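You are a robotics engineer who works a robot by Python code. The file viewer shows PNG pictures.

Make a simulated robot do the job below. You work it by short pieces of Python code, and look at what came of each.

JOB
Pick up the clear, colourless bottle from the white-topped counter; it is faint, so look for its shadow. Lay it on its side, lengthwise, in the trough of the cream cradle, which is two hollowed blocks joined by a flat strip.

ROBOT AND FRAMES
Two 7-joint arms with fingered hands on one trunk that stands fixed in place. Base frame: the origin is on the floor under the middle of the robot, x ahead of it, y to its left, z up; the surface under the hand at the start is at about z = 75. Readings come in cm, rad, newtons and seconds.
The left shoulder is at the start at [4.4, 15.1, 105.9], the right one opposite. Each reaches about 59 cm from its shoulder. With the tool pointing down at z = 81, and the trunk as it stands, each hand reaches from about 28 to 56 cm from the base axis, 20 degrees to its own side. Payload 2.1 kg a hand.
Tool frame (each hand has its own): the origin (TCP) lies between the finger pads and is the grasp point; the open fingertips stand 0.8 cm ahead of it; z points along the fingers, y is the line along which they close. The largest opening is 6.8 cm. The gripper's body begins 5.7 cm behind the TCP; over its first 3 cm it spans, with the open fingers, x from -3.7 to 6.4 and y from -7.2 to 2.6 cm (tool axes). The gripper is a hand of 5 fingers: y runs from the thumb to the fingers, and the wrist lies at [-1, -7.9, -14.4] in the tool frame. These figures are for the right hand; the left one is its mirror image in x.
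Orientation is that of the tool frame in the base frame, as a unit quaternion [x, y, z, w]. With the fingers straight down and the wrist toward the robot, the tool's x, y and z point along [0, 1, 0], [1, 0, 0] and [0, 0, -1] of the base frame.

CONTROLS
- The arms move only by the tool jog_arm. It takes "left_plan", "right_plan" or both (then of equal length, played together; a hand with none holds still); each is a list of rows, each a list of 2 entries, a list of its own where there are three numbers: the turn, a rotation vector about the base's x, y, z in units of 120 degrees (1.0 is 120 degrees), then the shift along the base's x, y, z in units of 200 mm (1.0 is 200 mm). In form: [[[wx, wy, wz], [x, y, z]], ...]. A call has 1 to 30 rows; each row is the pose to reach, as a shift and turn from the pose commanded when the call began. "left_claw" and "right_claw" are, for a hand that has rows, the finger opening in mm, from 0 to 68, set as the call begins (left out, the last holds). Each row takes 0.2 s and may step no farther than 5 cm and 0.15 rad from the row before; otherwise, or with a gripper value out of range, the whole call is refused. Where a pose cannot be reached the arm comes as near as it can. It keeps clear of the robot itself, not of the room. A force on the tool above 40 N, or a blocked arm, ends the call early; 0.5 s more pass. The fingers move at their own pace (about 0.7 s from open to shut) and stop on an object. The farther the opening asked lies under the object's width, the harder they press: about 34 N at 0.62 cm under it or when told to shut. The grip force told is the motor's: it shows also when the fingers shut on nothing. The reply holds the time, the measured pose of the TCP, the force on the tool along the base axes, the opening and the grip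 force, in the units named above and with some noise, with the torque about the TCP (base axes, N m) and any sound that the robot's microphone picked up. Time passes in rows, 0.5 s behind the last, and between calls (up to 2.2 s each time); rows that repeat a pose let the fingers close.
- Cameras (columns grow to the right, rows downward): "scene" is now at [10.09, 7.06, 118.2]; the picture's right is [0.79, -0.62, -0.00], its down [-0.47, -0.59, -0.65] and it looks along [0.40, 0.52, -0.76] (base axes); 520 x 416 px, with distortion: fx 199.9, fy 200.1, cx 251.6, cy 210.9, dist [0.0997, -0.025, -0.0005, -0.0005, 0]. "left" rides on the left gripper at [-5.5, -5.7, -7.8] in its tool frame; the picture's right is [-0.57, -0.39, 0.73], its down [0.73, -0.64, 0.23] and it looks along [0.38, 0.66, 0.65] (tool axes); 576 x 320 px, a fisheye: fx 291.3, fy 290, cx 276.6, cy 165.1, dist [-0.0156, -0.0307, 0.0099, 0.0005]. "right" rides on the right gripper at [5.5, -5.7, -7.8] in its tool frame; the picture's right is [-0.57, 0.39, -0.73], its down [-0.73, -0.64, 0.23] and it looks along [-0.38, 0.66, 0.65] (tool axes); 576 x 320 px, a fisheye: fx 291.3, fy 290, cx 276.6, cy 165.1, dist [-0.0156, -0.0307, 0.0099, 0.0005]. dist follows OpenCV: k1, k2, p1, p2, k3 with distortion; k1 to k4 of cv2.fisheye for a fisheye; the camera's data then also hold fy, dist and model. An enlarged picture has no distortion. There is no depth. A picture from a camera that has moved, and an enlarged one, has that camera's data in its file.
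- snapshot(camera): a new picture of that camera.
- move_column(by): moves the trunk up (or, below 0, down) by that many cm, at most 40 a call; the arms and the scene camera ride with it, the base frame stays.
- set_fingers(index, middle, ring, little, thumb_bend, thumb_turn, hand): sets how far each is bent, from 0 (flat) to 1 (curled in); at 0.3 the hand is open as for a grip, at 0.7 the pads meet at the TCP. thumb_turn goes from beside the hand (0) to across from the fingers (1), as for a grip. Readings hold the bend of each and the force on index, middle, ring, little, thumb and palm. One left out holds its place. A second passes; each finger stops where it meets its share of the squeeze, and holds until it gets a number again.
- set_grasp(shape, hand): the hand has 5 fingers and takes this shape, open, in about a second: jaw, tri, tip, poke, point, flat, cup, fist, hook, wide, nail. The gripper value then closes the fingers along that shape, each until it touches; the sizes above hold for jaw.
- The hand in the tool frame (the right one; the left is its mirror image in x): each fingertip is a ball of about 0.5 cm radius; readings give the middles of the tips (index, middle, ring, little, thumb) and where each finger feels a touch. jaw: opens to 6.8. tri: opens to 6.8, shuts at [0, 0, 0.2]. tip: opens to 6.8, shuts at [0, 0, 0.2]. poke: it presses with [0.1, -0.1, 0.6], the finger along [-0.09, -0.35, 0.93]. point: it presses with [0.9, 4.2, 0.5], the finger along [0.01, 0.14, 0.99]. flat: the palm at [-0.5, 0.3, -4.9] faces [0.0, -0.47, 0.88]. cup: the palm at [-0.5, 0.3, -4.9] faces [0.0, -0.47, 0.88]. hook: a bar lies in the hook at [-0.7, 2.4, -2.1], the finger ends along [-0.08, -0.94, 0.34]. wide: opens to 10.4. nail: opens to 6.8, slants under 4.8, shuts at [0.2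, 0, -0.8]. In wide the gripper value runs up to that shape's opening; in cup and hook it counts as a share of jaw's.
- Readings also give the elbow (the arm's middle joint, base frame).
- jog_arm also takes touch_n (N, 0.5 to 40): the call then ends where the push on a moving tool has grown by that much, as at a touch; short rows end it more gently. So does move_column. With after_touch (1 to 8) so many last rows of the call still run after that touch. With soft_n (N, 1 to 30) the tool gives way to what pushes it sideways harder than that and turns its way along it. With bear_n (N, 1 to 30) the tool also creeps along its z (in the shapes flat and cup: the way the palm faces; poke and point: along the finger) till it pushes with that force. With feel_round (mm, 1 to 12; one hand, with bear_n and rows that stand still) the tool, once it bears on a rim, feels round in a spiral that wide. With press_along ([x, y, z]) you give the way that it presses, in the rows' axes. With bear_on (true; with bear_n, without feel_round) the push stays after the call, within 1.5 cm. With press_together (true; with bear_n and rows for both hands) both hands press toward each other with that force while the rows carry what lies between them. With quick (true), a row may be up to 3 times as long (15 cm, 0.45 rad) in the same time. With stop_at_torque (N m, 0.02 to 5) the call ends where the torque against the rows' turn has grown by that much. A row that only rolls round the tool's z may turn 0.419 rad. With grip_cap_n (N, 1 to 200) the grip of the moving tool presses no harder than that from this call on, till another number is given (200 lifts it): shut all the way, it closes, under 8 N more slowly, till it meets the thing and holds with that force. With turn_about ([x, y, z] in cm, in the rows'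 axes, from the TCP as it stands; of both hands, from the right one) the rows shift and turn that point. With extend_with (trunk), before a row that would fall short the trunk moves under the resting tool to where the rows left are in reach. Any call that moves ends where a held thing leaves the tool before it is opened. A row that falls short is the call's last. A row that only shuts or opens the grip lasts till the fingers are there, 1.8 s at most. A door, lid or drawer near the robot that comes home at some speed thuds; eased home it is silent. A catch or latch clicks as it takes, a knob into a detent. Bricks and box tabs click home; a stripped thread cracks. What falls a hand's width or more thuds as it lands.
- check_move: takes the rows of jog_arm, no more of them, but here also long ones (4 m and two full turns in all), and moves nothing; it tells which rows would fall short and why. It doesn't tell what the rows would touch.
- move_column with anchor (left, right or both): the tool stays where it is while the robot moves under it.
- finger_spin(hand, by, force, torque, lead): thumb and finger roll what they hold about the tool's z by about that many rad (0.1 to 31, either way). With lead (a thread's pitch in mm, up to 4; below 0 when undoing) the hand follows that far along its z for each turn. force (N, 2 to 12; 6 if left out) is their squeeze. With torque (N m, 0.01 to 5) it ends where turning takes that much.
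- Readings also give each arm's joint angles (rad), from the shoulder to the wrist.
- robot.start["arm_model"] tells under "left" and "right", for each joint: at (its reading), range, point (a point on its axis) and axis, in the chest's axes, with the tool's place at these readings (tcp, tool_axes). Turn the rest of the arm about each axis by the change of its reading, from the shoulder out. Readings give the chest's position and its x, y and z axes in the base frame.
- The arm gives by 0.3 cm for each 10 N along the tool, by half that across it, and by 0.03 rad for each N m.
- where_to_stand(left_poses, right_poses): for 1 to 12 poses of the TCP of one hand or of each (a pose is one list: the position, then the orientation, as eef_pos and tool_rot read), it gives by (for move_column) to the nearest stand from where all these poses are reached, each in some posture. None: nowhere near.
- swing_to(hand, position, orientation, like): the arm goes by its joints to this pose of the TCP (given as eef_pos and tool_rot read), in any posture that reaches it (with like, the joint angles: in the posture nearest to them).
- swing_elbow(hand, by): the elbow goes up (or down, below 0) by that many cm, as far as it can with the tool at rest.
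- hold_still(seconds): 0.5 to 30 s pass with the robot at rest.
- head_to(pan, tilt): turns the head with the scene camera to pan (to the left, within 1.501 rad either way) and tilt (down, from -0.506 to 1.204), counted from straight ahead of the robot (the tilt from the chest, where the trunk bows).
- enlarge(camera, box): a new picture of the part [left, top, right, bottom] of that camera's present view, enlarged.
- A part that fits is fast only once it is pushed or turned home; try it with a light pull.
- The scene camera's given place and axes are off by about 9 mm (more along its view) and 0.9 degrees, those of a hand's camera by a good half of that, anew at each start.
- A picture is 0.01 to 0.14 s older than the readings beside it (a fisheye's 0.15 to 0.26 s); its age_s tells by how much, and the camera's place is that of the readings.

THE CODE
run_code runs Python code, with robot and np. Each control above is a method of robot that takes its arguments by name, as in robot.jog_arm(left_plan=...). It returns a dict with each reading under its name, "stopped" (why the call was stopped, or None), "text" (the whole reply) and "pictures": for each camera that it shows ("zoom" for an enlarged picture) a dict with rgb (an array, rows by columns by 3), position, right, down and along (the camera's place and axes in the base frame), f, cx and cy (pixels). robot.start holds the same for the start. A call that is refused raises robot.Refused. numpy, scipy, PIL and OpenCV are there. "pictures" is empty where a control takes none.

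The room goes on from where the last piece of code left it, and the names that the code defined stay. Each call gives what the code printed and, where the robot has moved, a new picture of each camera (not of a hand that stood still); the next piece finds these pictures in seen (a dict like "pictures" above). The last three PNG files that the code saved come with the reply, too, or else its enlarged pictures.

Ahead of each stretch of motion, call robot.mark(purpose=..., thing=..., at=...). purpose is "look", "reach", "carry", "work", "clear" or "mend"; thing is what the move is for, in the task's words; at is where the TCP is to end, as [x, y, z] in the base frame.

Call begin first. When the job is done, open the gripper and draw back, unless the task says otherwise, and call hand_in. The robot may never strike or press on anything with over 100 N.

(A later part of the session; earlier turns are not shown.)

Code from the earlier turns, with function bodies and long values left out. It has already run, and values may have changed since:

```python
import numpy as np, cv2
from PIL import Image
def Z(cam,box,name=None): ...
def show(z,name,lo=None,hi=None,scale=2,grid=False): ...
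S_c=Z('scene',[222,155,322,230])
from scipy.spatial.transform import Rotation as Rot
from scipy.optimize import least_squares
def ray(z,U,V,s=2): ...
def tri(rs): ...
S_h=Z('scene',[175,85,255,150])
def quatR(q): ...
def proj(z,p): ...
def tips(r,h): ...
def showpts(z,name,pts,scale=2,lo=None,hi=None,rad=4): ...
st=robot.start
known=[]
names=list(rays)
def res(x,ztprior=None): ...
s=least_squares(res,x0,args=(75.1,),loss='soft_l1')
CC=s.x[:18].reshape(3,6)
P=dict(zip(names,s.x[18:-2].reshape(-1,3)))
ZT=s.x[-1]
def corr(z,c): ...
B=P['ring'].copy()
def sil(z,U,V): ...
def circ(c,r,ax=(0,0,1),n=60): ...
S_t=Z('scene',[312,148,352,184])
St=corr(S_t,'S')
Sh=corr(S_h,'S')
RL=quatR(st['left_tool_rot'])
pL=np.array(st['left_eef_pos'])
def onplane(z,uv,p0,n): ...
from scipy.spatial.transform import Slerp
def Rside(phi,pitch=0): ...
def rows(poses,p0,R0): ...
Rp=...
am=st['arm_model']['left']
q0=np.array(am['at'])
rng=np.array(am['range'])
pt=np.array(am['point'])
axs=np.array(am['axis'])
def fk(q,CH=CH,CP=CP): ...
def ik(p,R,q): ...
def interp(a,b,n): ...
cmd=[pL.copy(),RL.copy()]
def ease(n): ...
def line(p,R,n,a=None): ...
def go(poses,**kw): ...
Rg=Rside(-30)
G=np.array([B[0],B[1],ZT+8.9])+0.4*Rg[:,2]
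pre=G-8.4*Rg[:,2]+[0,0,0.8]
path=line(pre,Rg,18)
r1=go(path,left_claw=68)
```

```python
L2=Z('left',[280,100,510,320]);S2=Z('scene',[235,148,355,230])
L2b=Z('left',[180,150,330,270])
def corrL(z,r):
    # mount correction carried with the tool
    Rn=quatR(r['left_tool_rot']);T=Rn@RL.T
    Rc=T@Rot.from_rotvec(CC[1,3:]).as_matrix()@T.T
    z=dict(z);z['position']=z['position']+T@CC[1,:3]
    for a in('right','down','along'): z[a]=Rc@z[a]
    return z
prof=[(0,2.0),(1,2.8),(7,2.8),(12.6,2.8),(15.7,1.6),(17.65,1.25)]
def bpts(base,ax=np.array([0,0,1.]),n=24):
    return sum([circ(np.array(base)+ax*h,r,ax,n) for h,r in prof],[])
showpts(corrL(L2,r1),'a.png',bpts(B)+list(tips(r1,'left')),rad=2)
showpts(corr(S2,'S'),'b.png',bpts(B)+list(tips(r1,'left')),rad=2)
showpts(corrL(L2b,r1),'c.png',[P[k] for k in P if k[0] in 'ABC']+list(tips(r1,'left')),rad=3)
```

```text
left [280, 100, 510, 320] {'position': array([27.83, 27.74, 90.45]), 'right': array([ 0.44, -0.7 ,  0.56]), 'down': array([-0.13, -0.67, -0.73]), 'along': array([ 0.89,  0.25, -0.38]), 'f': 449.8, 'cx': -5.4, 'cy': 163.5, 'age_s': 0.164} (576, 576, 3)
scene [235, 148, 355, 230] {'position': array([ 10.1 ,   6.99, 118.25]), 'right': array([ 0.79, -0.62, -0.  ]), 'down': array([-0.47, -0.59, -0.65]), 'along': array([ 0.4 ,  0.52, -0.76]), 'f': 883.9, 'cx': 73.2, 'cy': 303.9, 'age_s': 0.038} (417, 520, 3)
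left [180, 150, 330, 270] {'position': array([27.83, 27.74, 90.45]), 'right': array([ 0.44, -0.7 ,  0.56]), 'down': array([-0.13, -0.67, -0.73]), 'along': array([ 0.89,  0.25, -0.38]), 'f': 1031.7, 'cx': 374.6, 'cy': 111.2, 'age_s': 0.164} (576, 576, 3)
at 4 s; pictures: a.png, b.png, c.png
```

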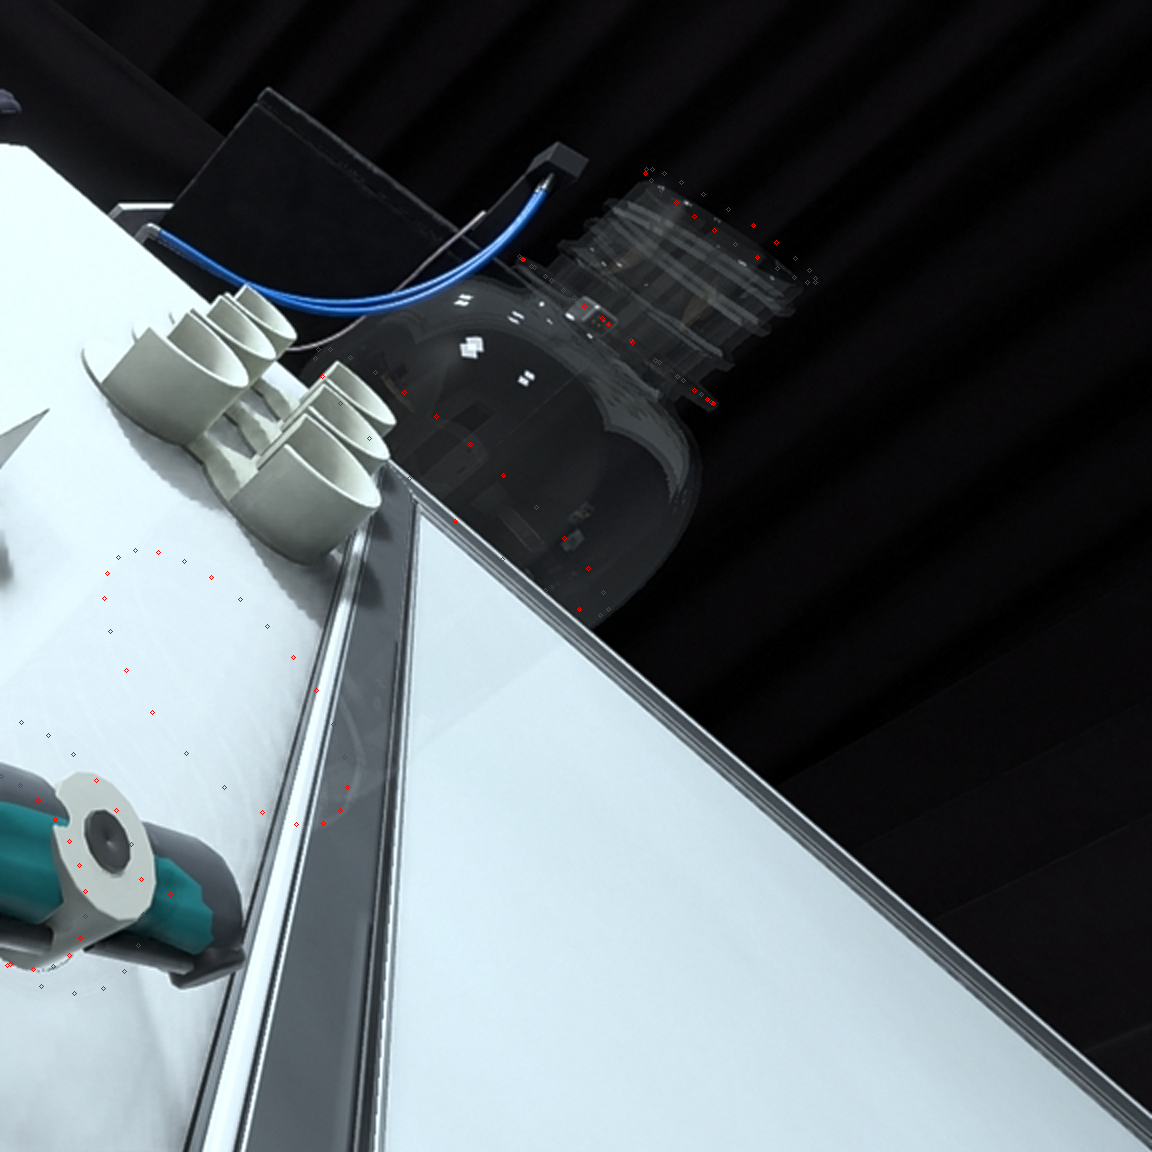

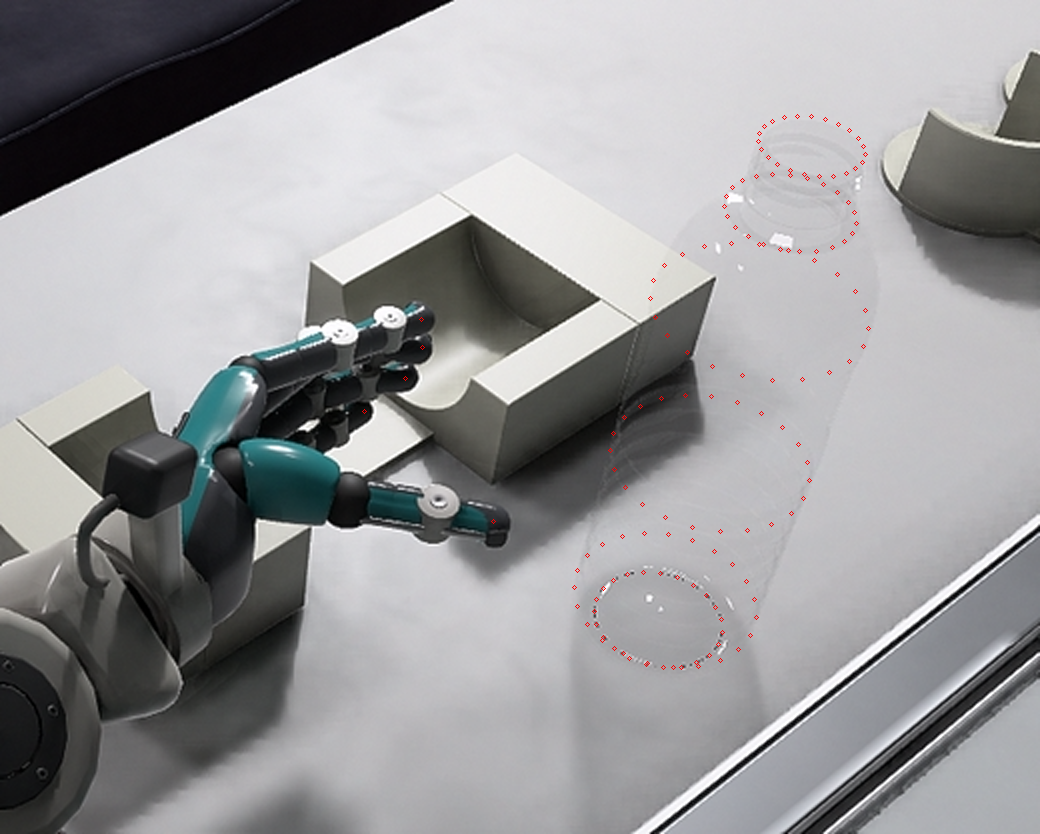

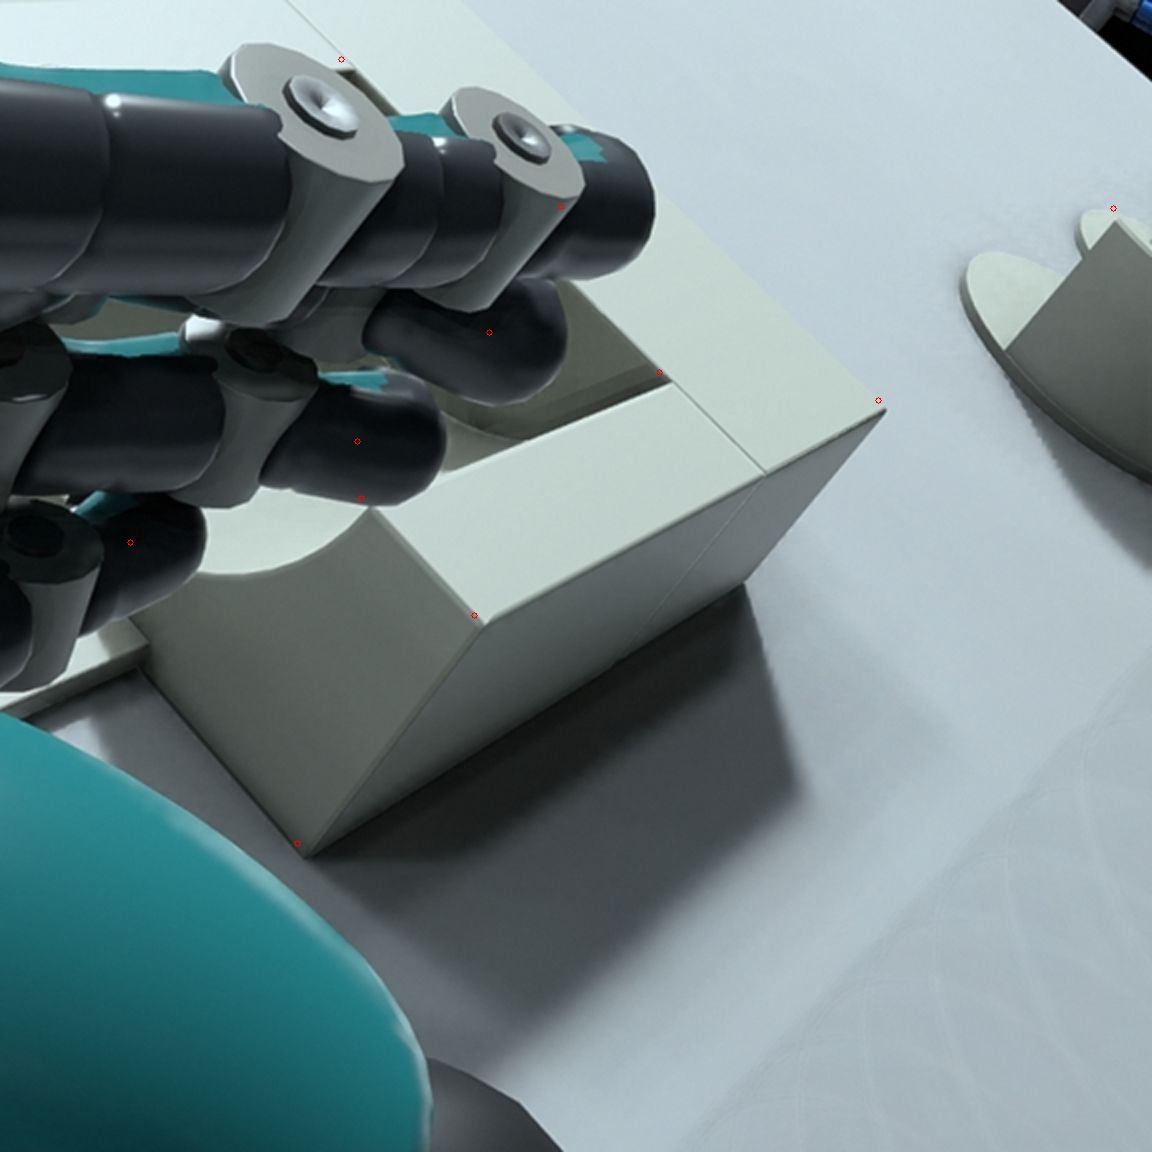

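```python
T1=quatR(r1['left_tool_rot'])@RL.T
extra=[(k,T1,ray(L2b,*uv)) for k,uv in dict(A2=(886,409),A3=(484,625),A6=(372,507),A8=(672,381),A3b=(307,856),A7=(351,68),C1=(1118,219)).items()]
t1=tips(r1,'left')
known+= [('S',t1[0],ray(S2,420,318),0.1),('S',t1[4],ray(S2,492,521),0.1)]
def res2(x):
    out=list(res(x[:-3]));C=x[:18].reshape(3,6);Pp=dict(zip(names,x[18:-5].reshape(-1,3)));e=x[-3:]
    for k,T,(o,d) in extra:
        v=Pp[k]-o-T@C[1,:3]-e;v/=np.linalg.norm(v)
        out+=list((v-T@Rot.from_rotvec(C[1,3:]).as_matrix()@T.T@d)/0.002)
    return np.r_[out,e/0.07]
s2=least_squares(res2,np.r_[s.x,0,0,0],loss='soft_l1')
CC=s2.x[:18].reshape(3,6);P=dict(zip(names,s2.x[18:-5].reshape(-1,3)));ZT=s2.x[-4]
print(s2.cost,s2.x[-5:],{k:tuple(v.round(2).tolist()) for k,v in P.items() if k[0] in 'ABr'})
Bn=P['ring'].copy()
L2c=corrL(L2,r1);B=Bn
print('flange',sil(L2c,514,264),sil(L2c,716,408),'rim',sil(L2c,648,182),sil(L2c,803,284),'body',sil(L2c,592,630),sil(L2c,301,368),sil(L2c,420,752))
print(tri([ray(L2c,615,336),ray(corr(S_t,'S'),393,400)]),tri([ray(L2c,725,233),ray(corr(S_t,'S'),450,226)]))
```

```text
13.829291833118502 [79.05 75.54 -0.01  0.01  0.02] {'A1': (54.62, 41.41, 79.05), 'A2': (54.63, 32.02, 79.05), 'A3': (44.41, 32.06, 79.05), 'A4': (44.36, 41.48, 79.05), 'A5': (44.37, 39.82, 79.05), 'A6': (44.38, 33.69, 79.05), 'A7': (50.62, 39.8, 79.05), 'A8': (50.63, 33.71, 79.06), 'A3b': (44.35, 32.03, 75.54), 'A4b': (44.28, 41.4, 75.54), 'B1': (28.57, 41.43, 79.05), 'B2': (28.62, 32.09, 79.05), 'B3': (35.82, 32.04, 79.05), 'B4': (35.82, 41.48, 79.05), 'B5': (35.8, 39.83, 79.05), 'B6': (35.82, 33.69, 79.05), 'B7': (31.73, 39.86, 79.05), 'B8': (31.74, 33.71, 79.05), 'B2b': (28.61, 32.05, 75.53), 'B1b': (28.53, 41.43, 75.53), 'ring': (44.04, 24.56, 75.55)}
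flange (-1.76, np.float64(15.27)) (1.44, np.float64(15.37)) rim (-1.29, np.float64(17.22)) (0.96, np.float64(17.24)) body (2.62, np.float64(12.03)) (-2.96, np.float64(11.96)) (2.55, np.float64(8.77))
(array([44.29, 24.61, 90.88]), [0.02, 0.02]) (array([44.31, 24.64, 92.8 ]), [0.0, 0.0])
at 4 s; pictures: none, as the robot has not moved
```

```python
B=np.array([44.22,24.68,75.4])
G=np.array([B[0],B[1],84.15])+0.4*Rg[:,2]
robot.mark(purpose='reach',thing='clear bottle',at=G.tolist())
r2=go(line(G,Rg,8))
S3=Z('scene',[265,148,360,228]);L3=Z('left',[180,20,500,320])
showpts(corr(S3,'S'),'a.png',bpts(B)+list(tips(r2,'left')),rad=2)
showpts(corrL(L3,r2),'b.png',bpts(B)+circ([B[0],B[1],84.15],2.78),rad=2)
```

```text
t: 6.8
left_eef_pos: [44.47, 24.47, 84.21]
left_tool_rot: [0.181, 0.683, -0.184, 0.683]
left_force: [-0.1, 0.3, -0.6]
left_moment: [-0.01, -0.01, 0.01]
left_grip_width: 6.78
left_gripper_force: 0.1
left_shape: jaw
left_bend: [0.3, 0.3, 0.3, 0.3, 0.3, 0.97]
left_finger forces: [0.0, 0.0, 0.0, 0.1, 0.1, 0.0]
left_fingertips: [[-0.42, 3.82, 0.17], [0.7, 3.88, 0.34], [1.83, 3.89, -0.03], [2.84, 3.71, -1.22], [-0.06, -3.89, 0.14]]
left_joint angles: [0.161, 0.213, 0.19, 1.527, 1.203, -0.086, 0.574]
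left_elbow: [8.01, 20.14, 84.86]
left joints allow a turn about the tool's z of: [0.0, 0.0]
trunk travel left (down, up): [-30.0, 60.4]
chest position: [2.78, 0.16, 106.16]
chest axes: [[0.9938, -0.0001, -0.1116], [0.0, 1.0, -0.0011], [0.1116, 0.0011, 0.9938]]
head pan, tilt: [0.906, 0.853]
scene [265, 148, 360, 228] {'position': array([ 10.15,   6.93, 118.24]), 'right': array([ 0.79, -0.62, -0.  ]), 'down': array([-0.47, -0.59, -0.65]), 'along': array([ 0.4 ,  0.52, -0.76]), 'f': 1053.1, 'cx': -53.5, 'cy': 327.4, 'age_s': 0.039} (417, 520, 3)
left [180, 20, 500, 320] {'position': array([34.83, 23.43, 89.73]), 'right': array([ 0.44, -0.69,  0.57]), 'down': array([-0.12, -0.67, -0.73]), 'along': array([ 0.89,  0.25, -0.38]), 'f': 363.7, 'cx': 142.5, 'cy': 274.8, 'age_s': 0.165} (576, 576, 3)
at 7 s; pictures: scene, left, a.png, b.png
```

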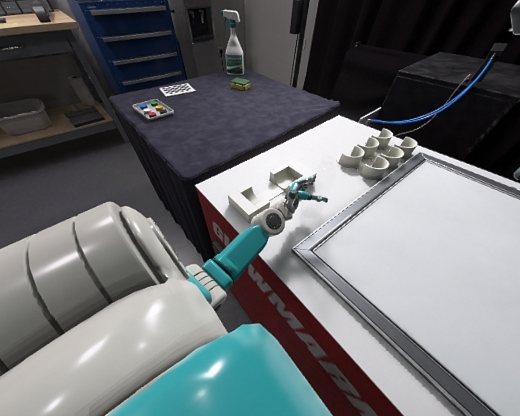

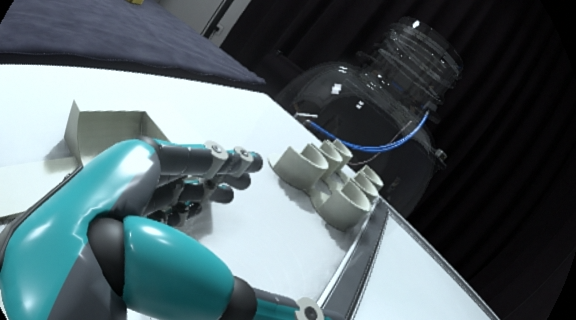

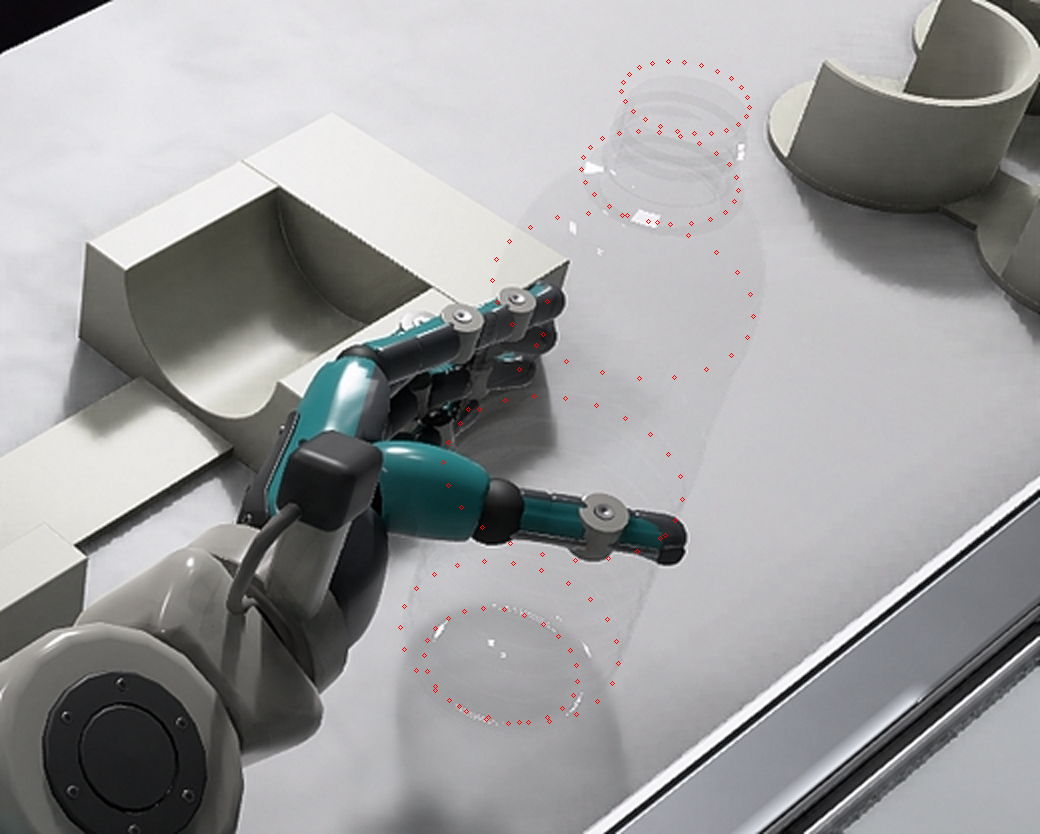

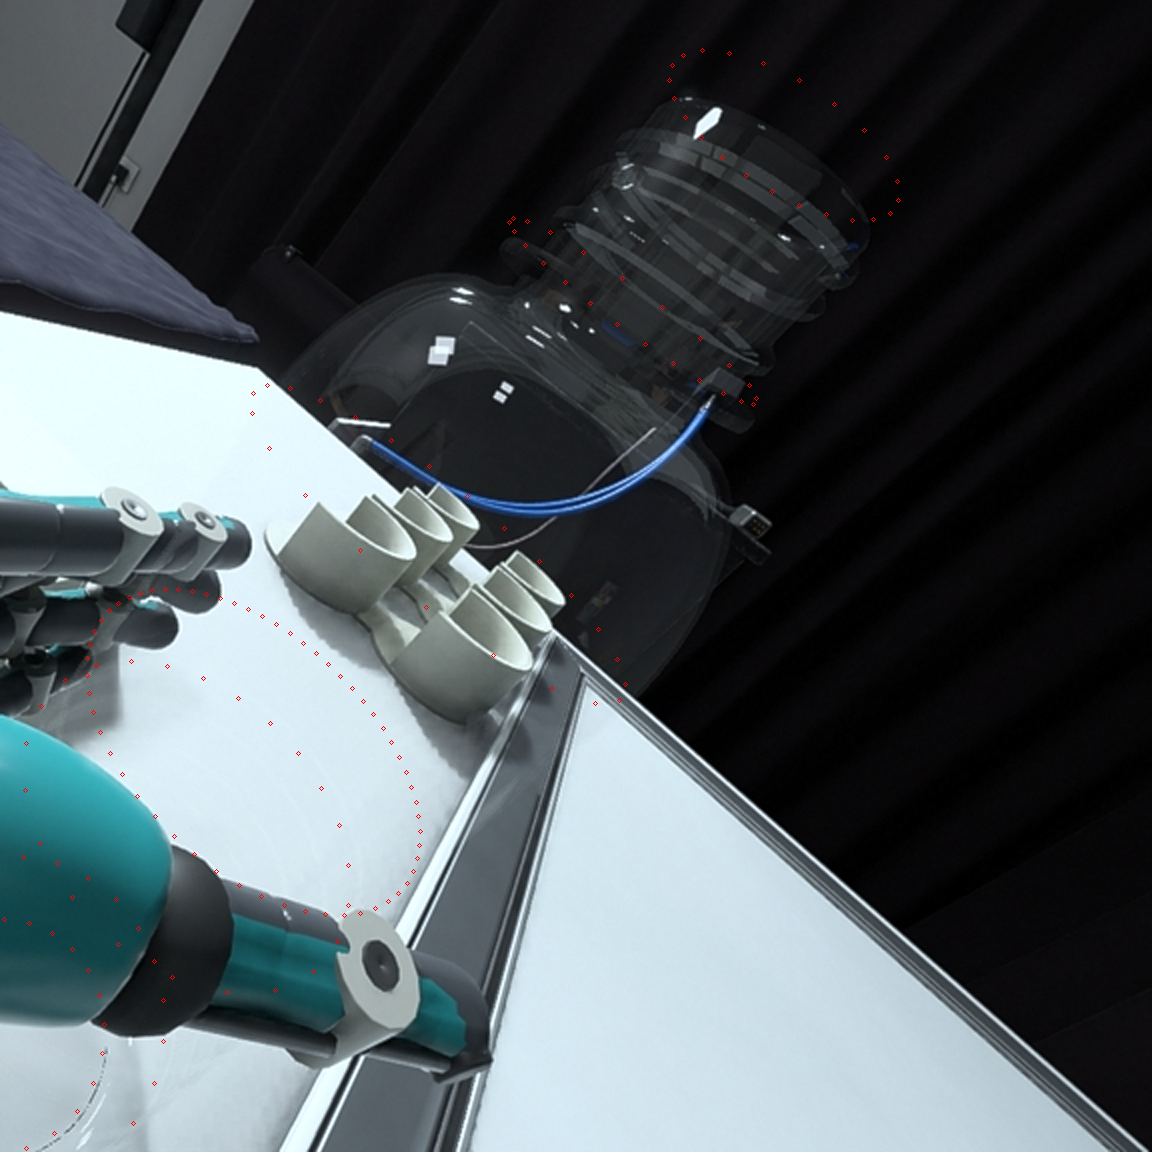

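```python
robot.mark(purpose='reach',thing='clear bottle',at=G.tolist())
r3=go([(cmd[0],cmd[1])],left_claw=0,grip_cap_n=12)
S4=Z('scene',[265,148,360,228]);L4=Z('left',[180,20,500,320])
prof=[(0,2.0),(1,2.78),(7,2.78),(12.3,2.78),(15.45,1.6),(17.35,1.2)]
showpts(corr(S4,'S'),'a.png',bpts(B)+list(tips(r3,'left')),rad=2)
showpts(corrL(L4,r3),'b.png',bpts(B),rad=2)
```

```text
t: 7.9
left_eef_pos: [44.47, 24.48, 84.2]
left_tool_rot: [0.181, 0.683, -0.184, 0.683]
left_force: [-0.5, -0.4, 0.2]
left_mean force: [0.15, 0.12, 0.07]
left_moment: [-0.02, -0.01, 0.0]
left_grip_width: 5.21
left_gripper_force: 12.1
left_shape: jaw
left_bend: [0.4, 0.4, 0.4, 0.44, 0.39, 0.98]
left_finger forces: [3.1, 1.4, 0.8, 1.6, 6.9, 0.0]
left_fingertips: [[-0.38, 2.98, 0.26], [0.68, 3.05, 0.32], [1.8, 2.97, 0.02], [2.95, 2.86, -0.85], [-0.12, -3.07, 0.21]]
left_touch: [[-0.41, 2.72, -0.14], [0.65, 2.7, 0.14], [1.84, 2.73, -0.09], [2.84, 2.58, -0.91], [-0.08, -2.78, -0.1]]
left_joint angles: [0.161, 0.215, 0.19, 1.527, 1.203, -0.086, 0.574]
left_elbow: [8.01, 20.14, 84.86]
left joints allow a turn about the tool's z of: [0.0, 0.0]
trunk travel left (down, up): [-30.0, 60.4]
chest position: [2.78, 0.17, 106.16]
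chest axes: [[0.9938, -0.0001, -0.1116], [0.0, 1.0, -0.0011], [0.1116, 0.0011, 0.9938]]
head pan, tilt: [0.906, 0.853]
scene [265, 148, 360, 228] {'position': array([ 10.16,   6.94, 118.24]), 'right': array([ 0.79, -0.62, -0.  ]), 'down': array([-0.47, -0.59, -0.65]), 'along': array([ 0.4 ,  0.52, -0.76]), 'f': 1053.1, 'cx': -53.5, 'cy': 327.4, 'age_s': 0.036} (417, 520, 3)
left [180, 20, 500, 320] {'position': array([34.84, 23.44, 89.72]), 'right': array([ 0.44, -0.69,  0.57]), 'down': array([-0.12, -0.67, -0.73]), 'along': array([ 0.89,  0.25, -0.38]), 'f': 363.7, 'cx': 142.5, 'cy': 274.8, 'age_s': 0.162} (576, 576, 3)
at 8 s; pictures: scene, left, a.png, b.png
```

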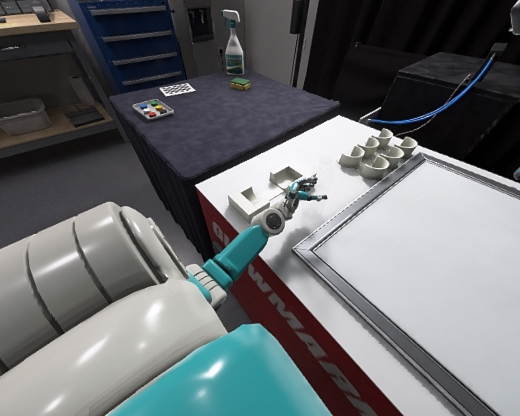

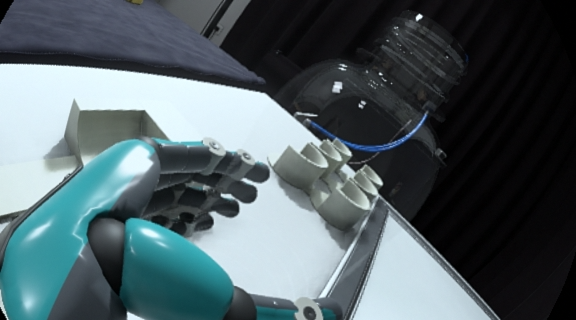

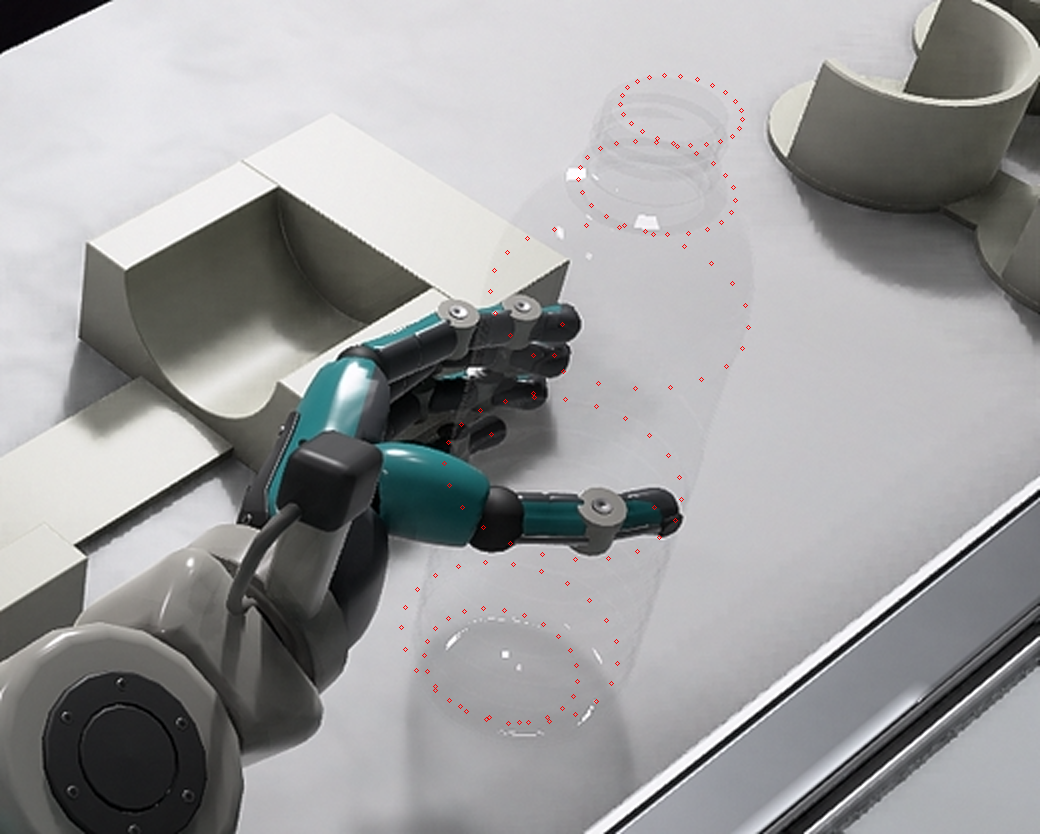

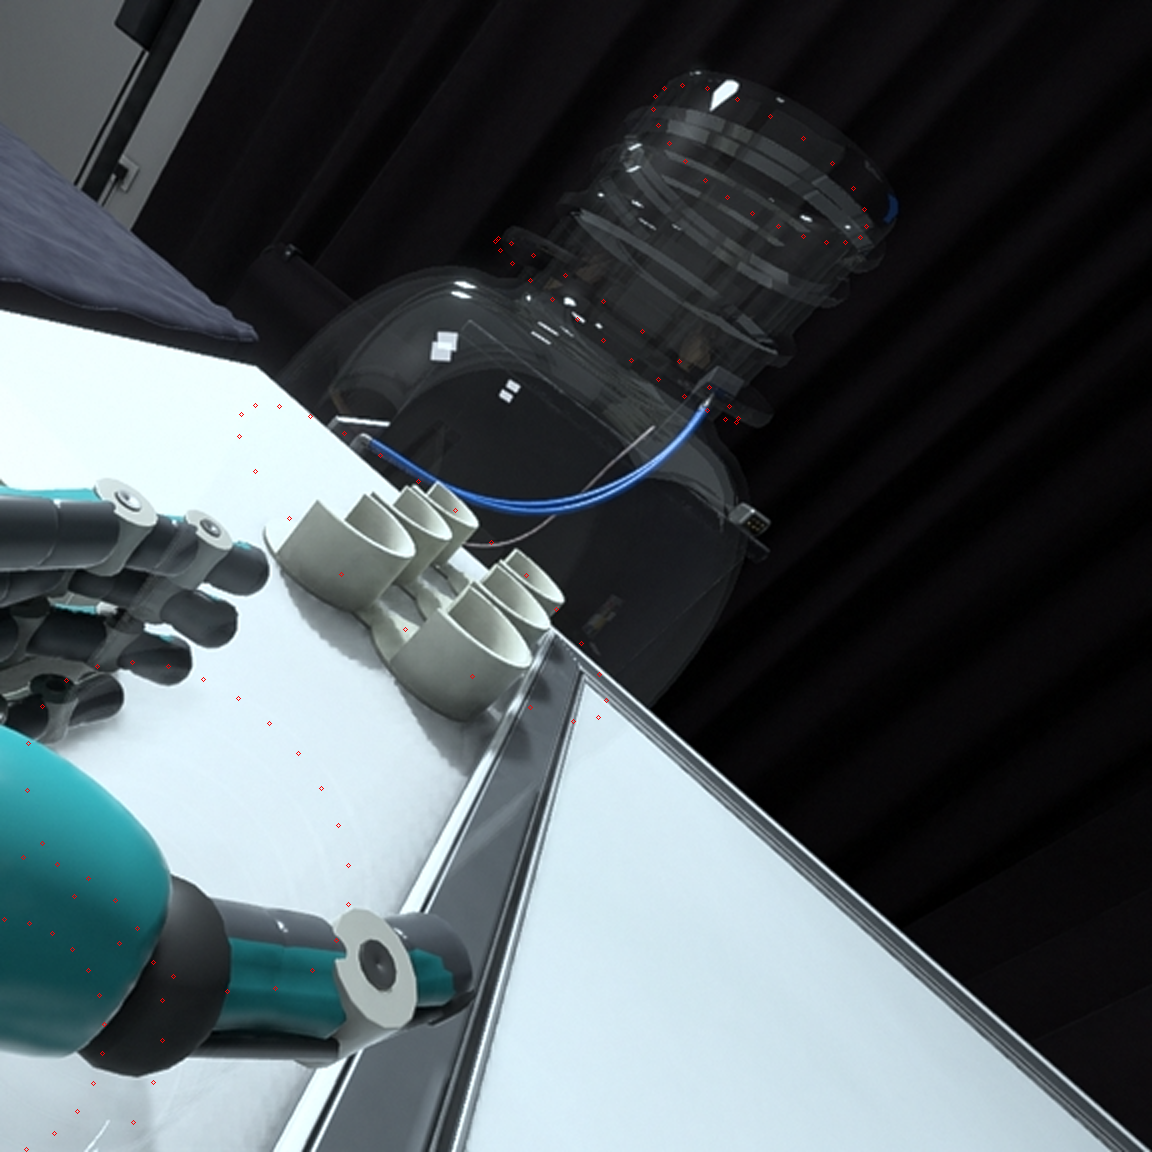

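```python
H=np.array([41.2,36.9,85.0]);Rp=Rside(0,90)
p0=cmd[0].copy();ctrl=[p0,p0+[0,0,10],H+[0,0,8],H]
sl=Slerp([0,1],Rot.from_matrix([cmd[1],Rp]))
path=[]
for t in ease(22):
    p=(1-t)**3*ctrl[0]+3*(1-t)**2*t*ctrl[1]+3*(1-t)*t*t*ctrl[2]+t**3*ctrl[3]
    u=np.clip((t-0.05)/0.92,0,1);u=0.5*u+0.5*(3*u*u-2*u**3)
    path.append((p,sl(u).as_matrix()))
prev=cmd
clear=[]
for p,R in path:
    pts=np.array(sum([circ(p+R@[x,0,-.4],2.9,R[:,0],24) for x in(8.9,4,0,-5,-8.8)],[]))
    over=pts[(pts[:,1]>31)]
    clear.append((round(pts[:,2].min()-75.4,1),round(over[:,2].min()-79,1) if len(over) else None,round(Rot.from_matrix(R@prev[1].T).magnitude(),3)));prev=(p,R)
print(clear)
c=robot.check_move(left_plan=rows(path,*cmd))['text'];print(c)
assert 'every row' in c and all(b is None or b>1.5 for a,b,_ in clear)
robot.mark(purpose='carry',thing='clear bottle',at=[41.2,36.9,78.3])
r4=go(path)
```

```text
[(np.float64(0.5), None, 0.0), (np.float64(1.2), None, 0.0), (np.float64(2.0), None, 0.031), (np.float64(2.8), None, 0.045), (np.float64(3.6), None, 0.06), (np.float64(4.4), None, 0.076), (np.float64(5.2), None, 0.092), (np.float64(5.9), np.float64(3.5), 0.107), (np.float64(6.6), np.float64(3.4), 0.12), (np.float64(7.2), np.float64(3.8), 0.13), (np.float64(7.8), np.float64(4.2), 0.135), (np.float64(8.3), np.float64(4.7), 0.135), (np.float64(8.8), np.float64(5.2), 0.131), (np.float64(9.1), np.float64(5.5), 0.122), (np.float64(9.2), np.float64(5.6), 0.11), (np.float64(9.3), np.float64(5.7), 0.096), (np.float64(9.1), np.float64(5.5), 0.08), (np.float64(8.8), np.float64(5.2), 0.064), (np.float64(8.5), np.float64(4.9), 0.049), (np.float64(8.1), np.float64(4.5), 0.036), (np.float64(7.6), np.float64(4.0), 0.017), (np.float64(7.1), np.float64(3.5), 0.0)]
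every row is in reach
left fingertips at the last pose, as now bent (base frame): [[41.6, 39.8, 84.8], [40.5, 39.8, 84.8], [39.4, 39.8, 85.1], [38.3, 39.7, 86.0], [41.3, 33.7, 84.9]]
t: 13.0
left_eef_pos: [41.19, 36.73, 85.08]
left_tool_rot: [0.0, 1.0, 0.002, -0.002]
left_force: [0.5, -0.4, -0.2]
left_moment: [-0.02, 0.01, -0.02]
left_grip_width: 4.95
left_gripper_force: 12.3
left_shape: jaw
left_bend: [0.42, 0.42, 0.42, 0.45, 0.41, 0.99]
left_finger forces: [5.4, 2.6, 1.9, 0.9, 10.7, 0.0]
left_fingertips: [[-0.43, 2.74, 0.3], [0.73, 2.83, 0.16], [1.84, 2.92, -0.03], [2.91, 2.78, -0.74], [-0.07, -2.86, 0.16]]
left_touch: [[-0.45, 2.62, -0.02], [0.67, 2.62, 0.2], [1.8, 2.6, -0.11], [2.89, 2.52, -0.8], [-0.11, -2.67, -0.14]]
left_joint angles: [0.937, 0.363, 0.099, 1.105, -0.456, -1.738, 1.121]
left_elbow: [21.08, 23.26, 94.19]
left joints allow a turn about the tool's z of: [2.269, -0.349]
trunk travel left (down, up): [-30.0, 60.4]
chest position: [2.97, 0.15, 106.03]
chest axes: [[0.9936, -0.0002, -0.1128], [0.0, 1.0, -0.0014], [0.1128, 0.0014, 0.9936]]
head pan, tilt: [0.906, 0.853]
at 13 s; pictures: scene, left
```

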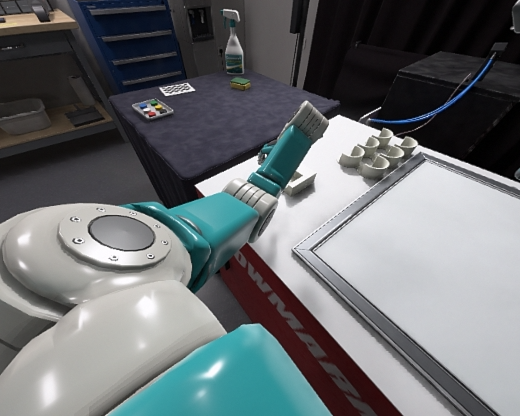

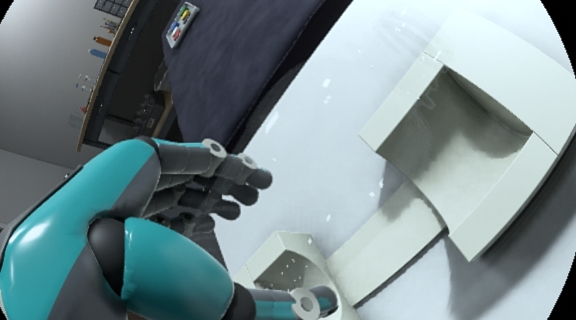

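```python
L5=Z('left',[330,0,490,140]);L6=Z('left',[220,190,380,320]);R5=Z('right',[0,0,90,100])
show(L5,'a.png',90,255);show(L6,'b.png',60,255);show(R5,'c.png')
```

```text
left [330, 0, 490, 140] {'position': array([46.86, 31.16, 92.84]), 'right': array([ 0.56, -0.38, -0.73]), 'down': array([-0.73, -0.64, -0.23]), 'along': array([-0.38,  0.67, -0.64]), 'f': 613.6, 'cx': -114.5, 'cy': 582.9, 'age_s': 0.162} (576, 576, 3)
left [220, 190, 380, 320] {'position': array([46.86, 31.16, 92.84]), 'right': array([ 0.56, -0.38, -0.73]), 'down': array([-0.73, -0.64, -0.23]), 'along': array([-0.38,  0.67, -0.64]), 'f': 899.8, 'cx': 198.2, 'cy': -35.1, 'age_s': 0.162} (576, 576, 3)
right [0, 0, 90, 100] {'position': array([ 32.84,   8.65, 114.6 ]), 'right': array([ 0.39, -0.57,  0.73]), 'down': array([-0.64, -0.73, -0.23]), 'along': array([ 0.66, -0.38, -0.65]), 'f': 307.6, 'cx': 659.4, 'cy': 659.4, 'age_s': 0.164} (576, 576, 3)
at 13 s; pictures: a.png, b.png, c.png
```

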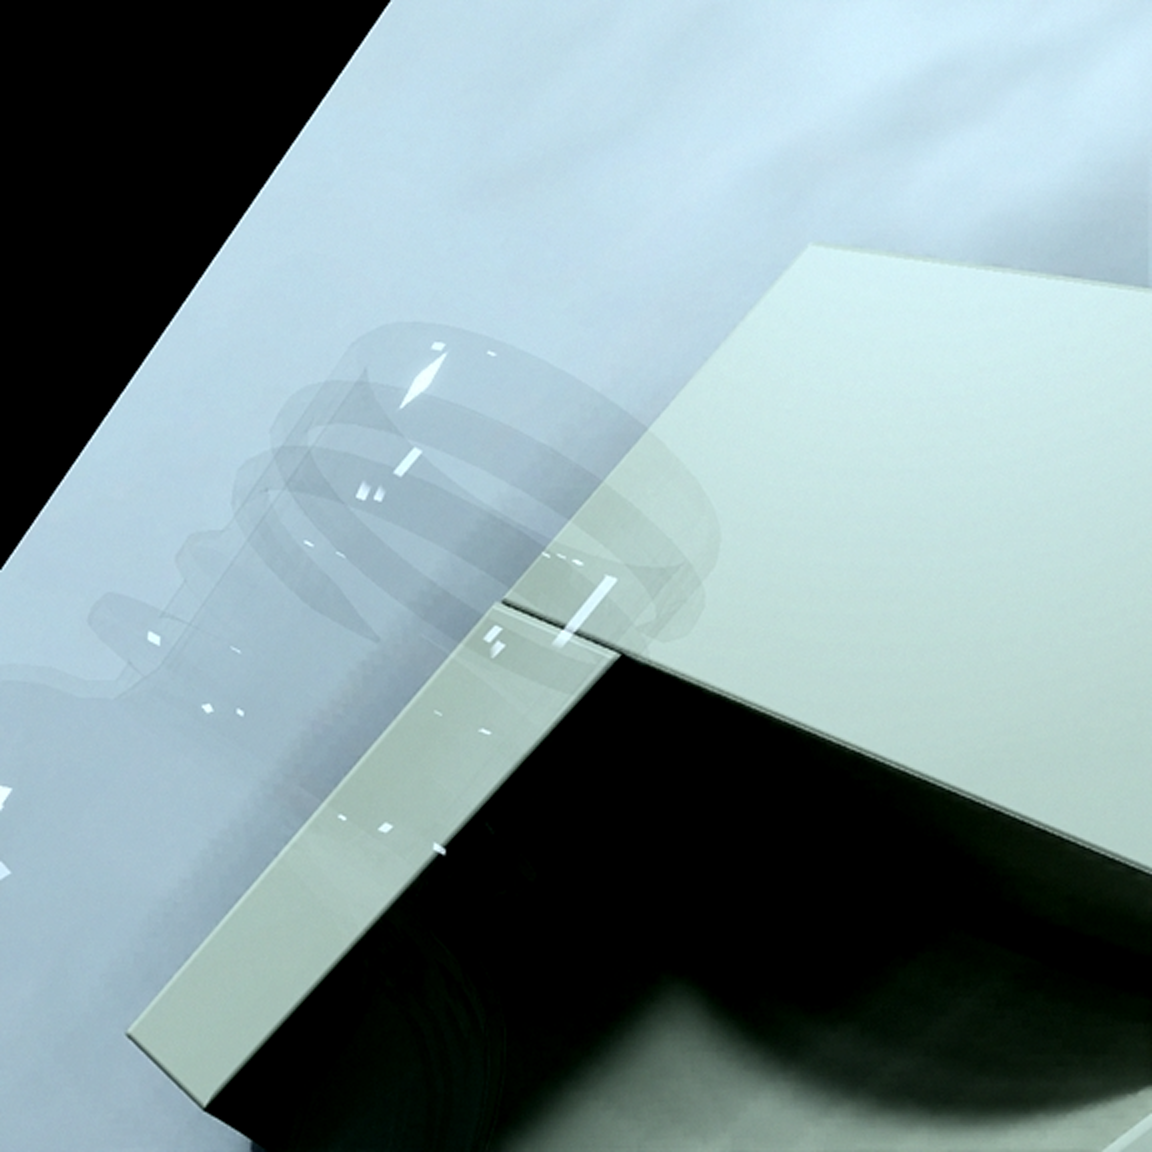

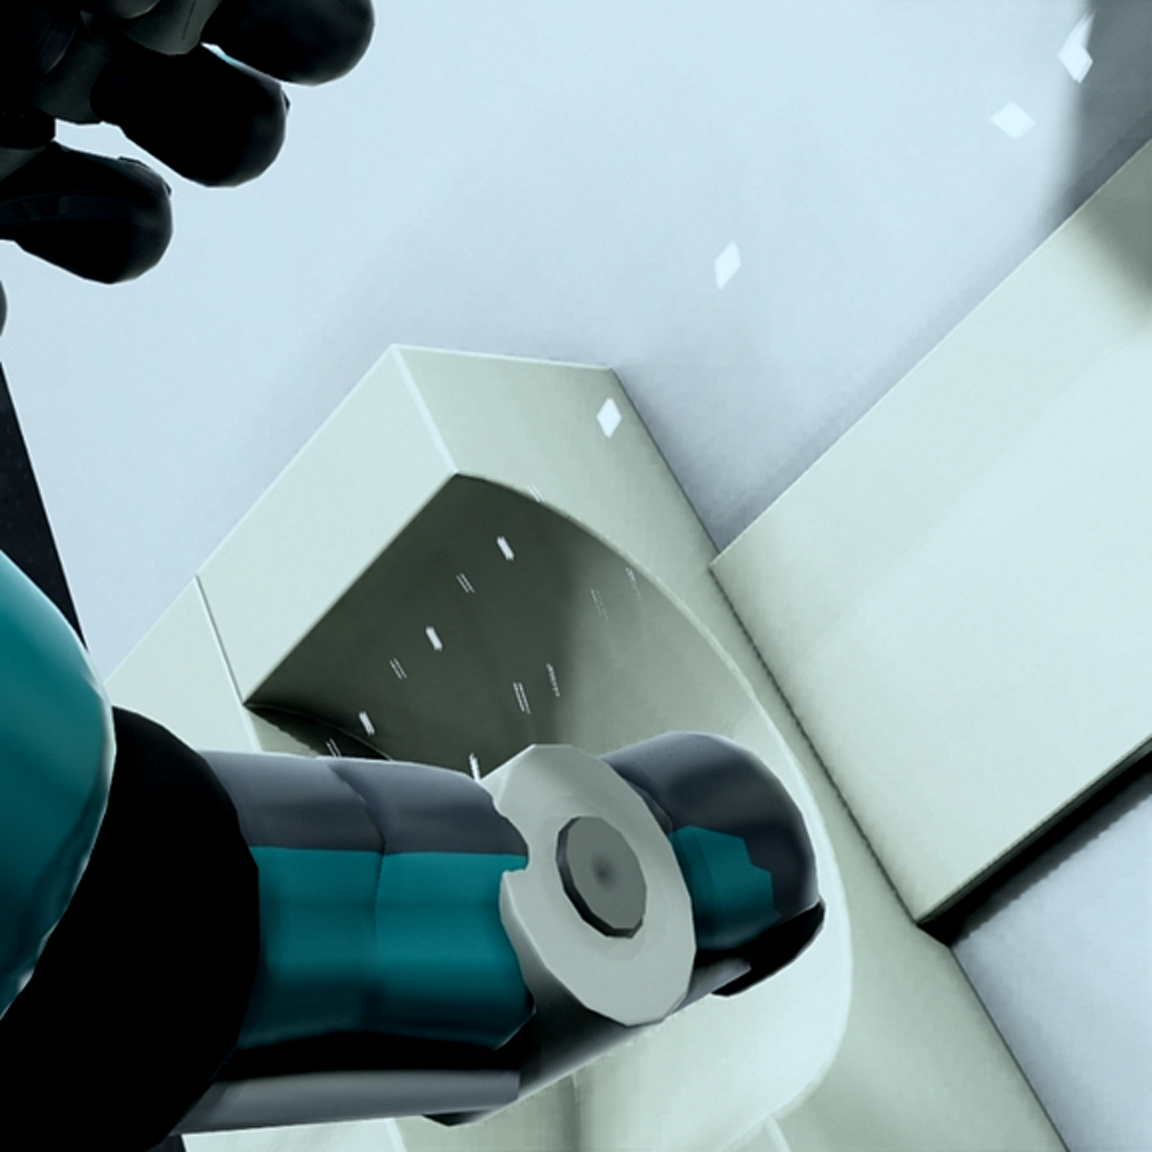

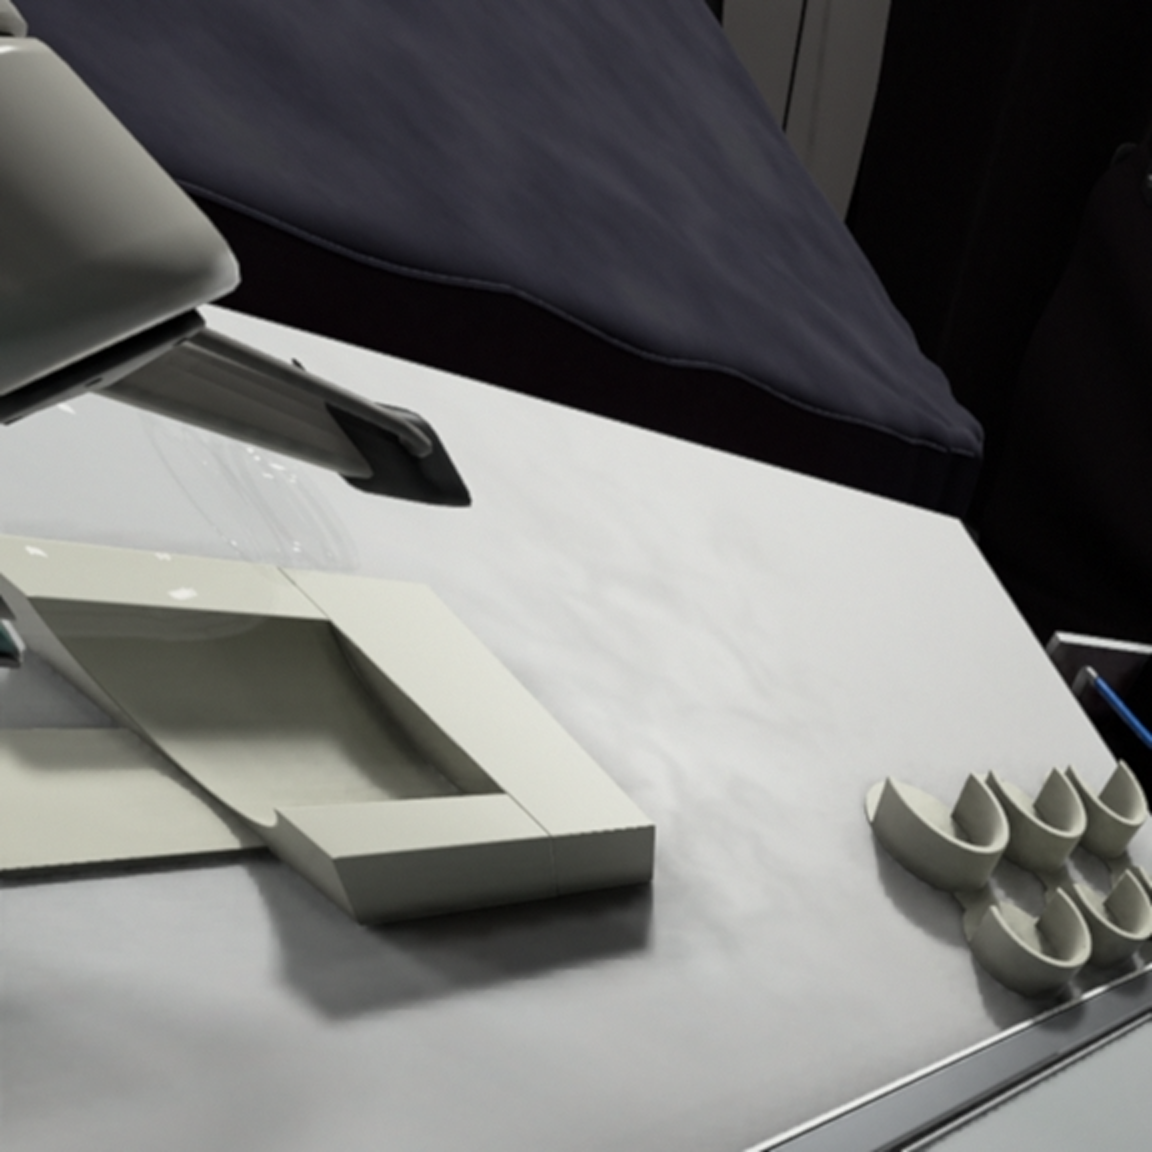

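```python
L7=Z('left',[400,100,576,280]);R6=Z('right',[15,20,65,65])
show(L7,'a.png',40,255);show(R6,'b.png',150,240)
L8=Z('left',[240,30,450,260])
g=cv2.cvtColor(L8['rgb'],cv2.COLOR_RGB2GRAY).astype(np.float32)
g=cv2.GaussianBlur(g,(0,0),1.0);hp=g-cv2.GaussianBlur(g,(0,0),8)
Image.fromarray(cv2.resize(np.clip(128+hp*30,0,255).astype(np.uint8),None,fx=2,fy=2,interpolation=cv2.INTER_CUBIC)).save('c.png')
```

```text
left [400, 100, 576, 280] {'position': array([46.86, 31.16, 92.84]), 'right': array([ 0.56, -0.38, -0.73]), 'down': array([-0.73, -0.64, -0.23]), 'along': array([-0.38,  0.67, -0.64]), 'f': 224.5, 'cx': 94.4, 'cy': 94.4, 'age_s': 0.162} (576, 576, 3)
right [15, 20, 65, 65] {'position': array([ 32.84,   8.65, 114.6 ]), 'right': array([ 0.39, -0.57,  0.73]), 'down': array([-0.64, -0.73, -0.23]), 'along': array([ 0.66, -0.38, -0.65]), 'f': 900.5, 'cx': 1450.6, 'cy': 899.8, 'age_s': 0.164} (576, 576, 3)
left [240, 30, 450, 260] {'position': array([46.86, 31.16, 92.84]), 'right': array([ 0.56, -0.38, -0.73]), 'down': array([-0.73, -0.64, -0.23]), 'along': array([-0.38,  0.67, -0.64]), 'f': 579.7, 'cx': 106.4, 'cy': 346.0, 'age_s': 0.162} (576, 576, 3)
at 13 s; pictures: a.png, b.png, c.png
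```

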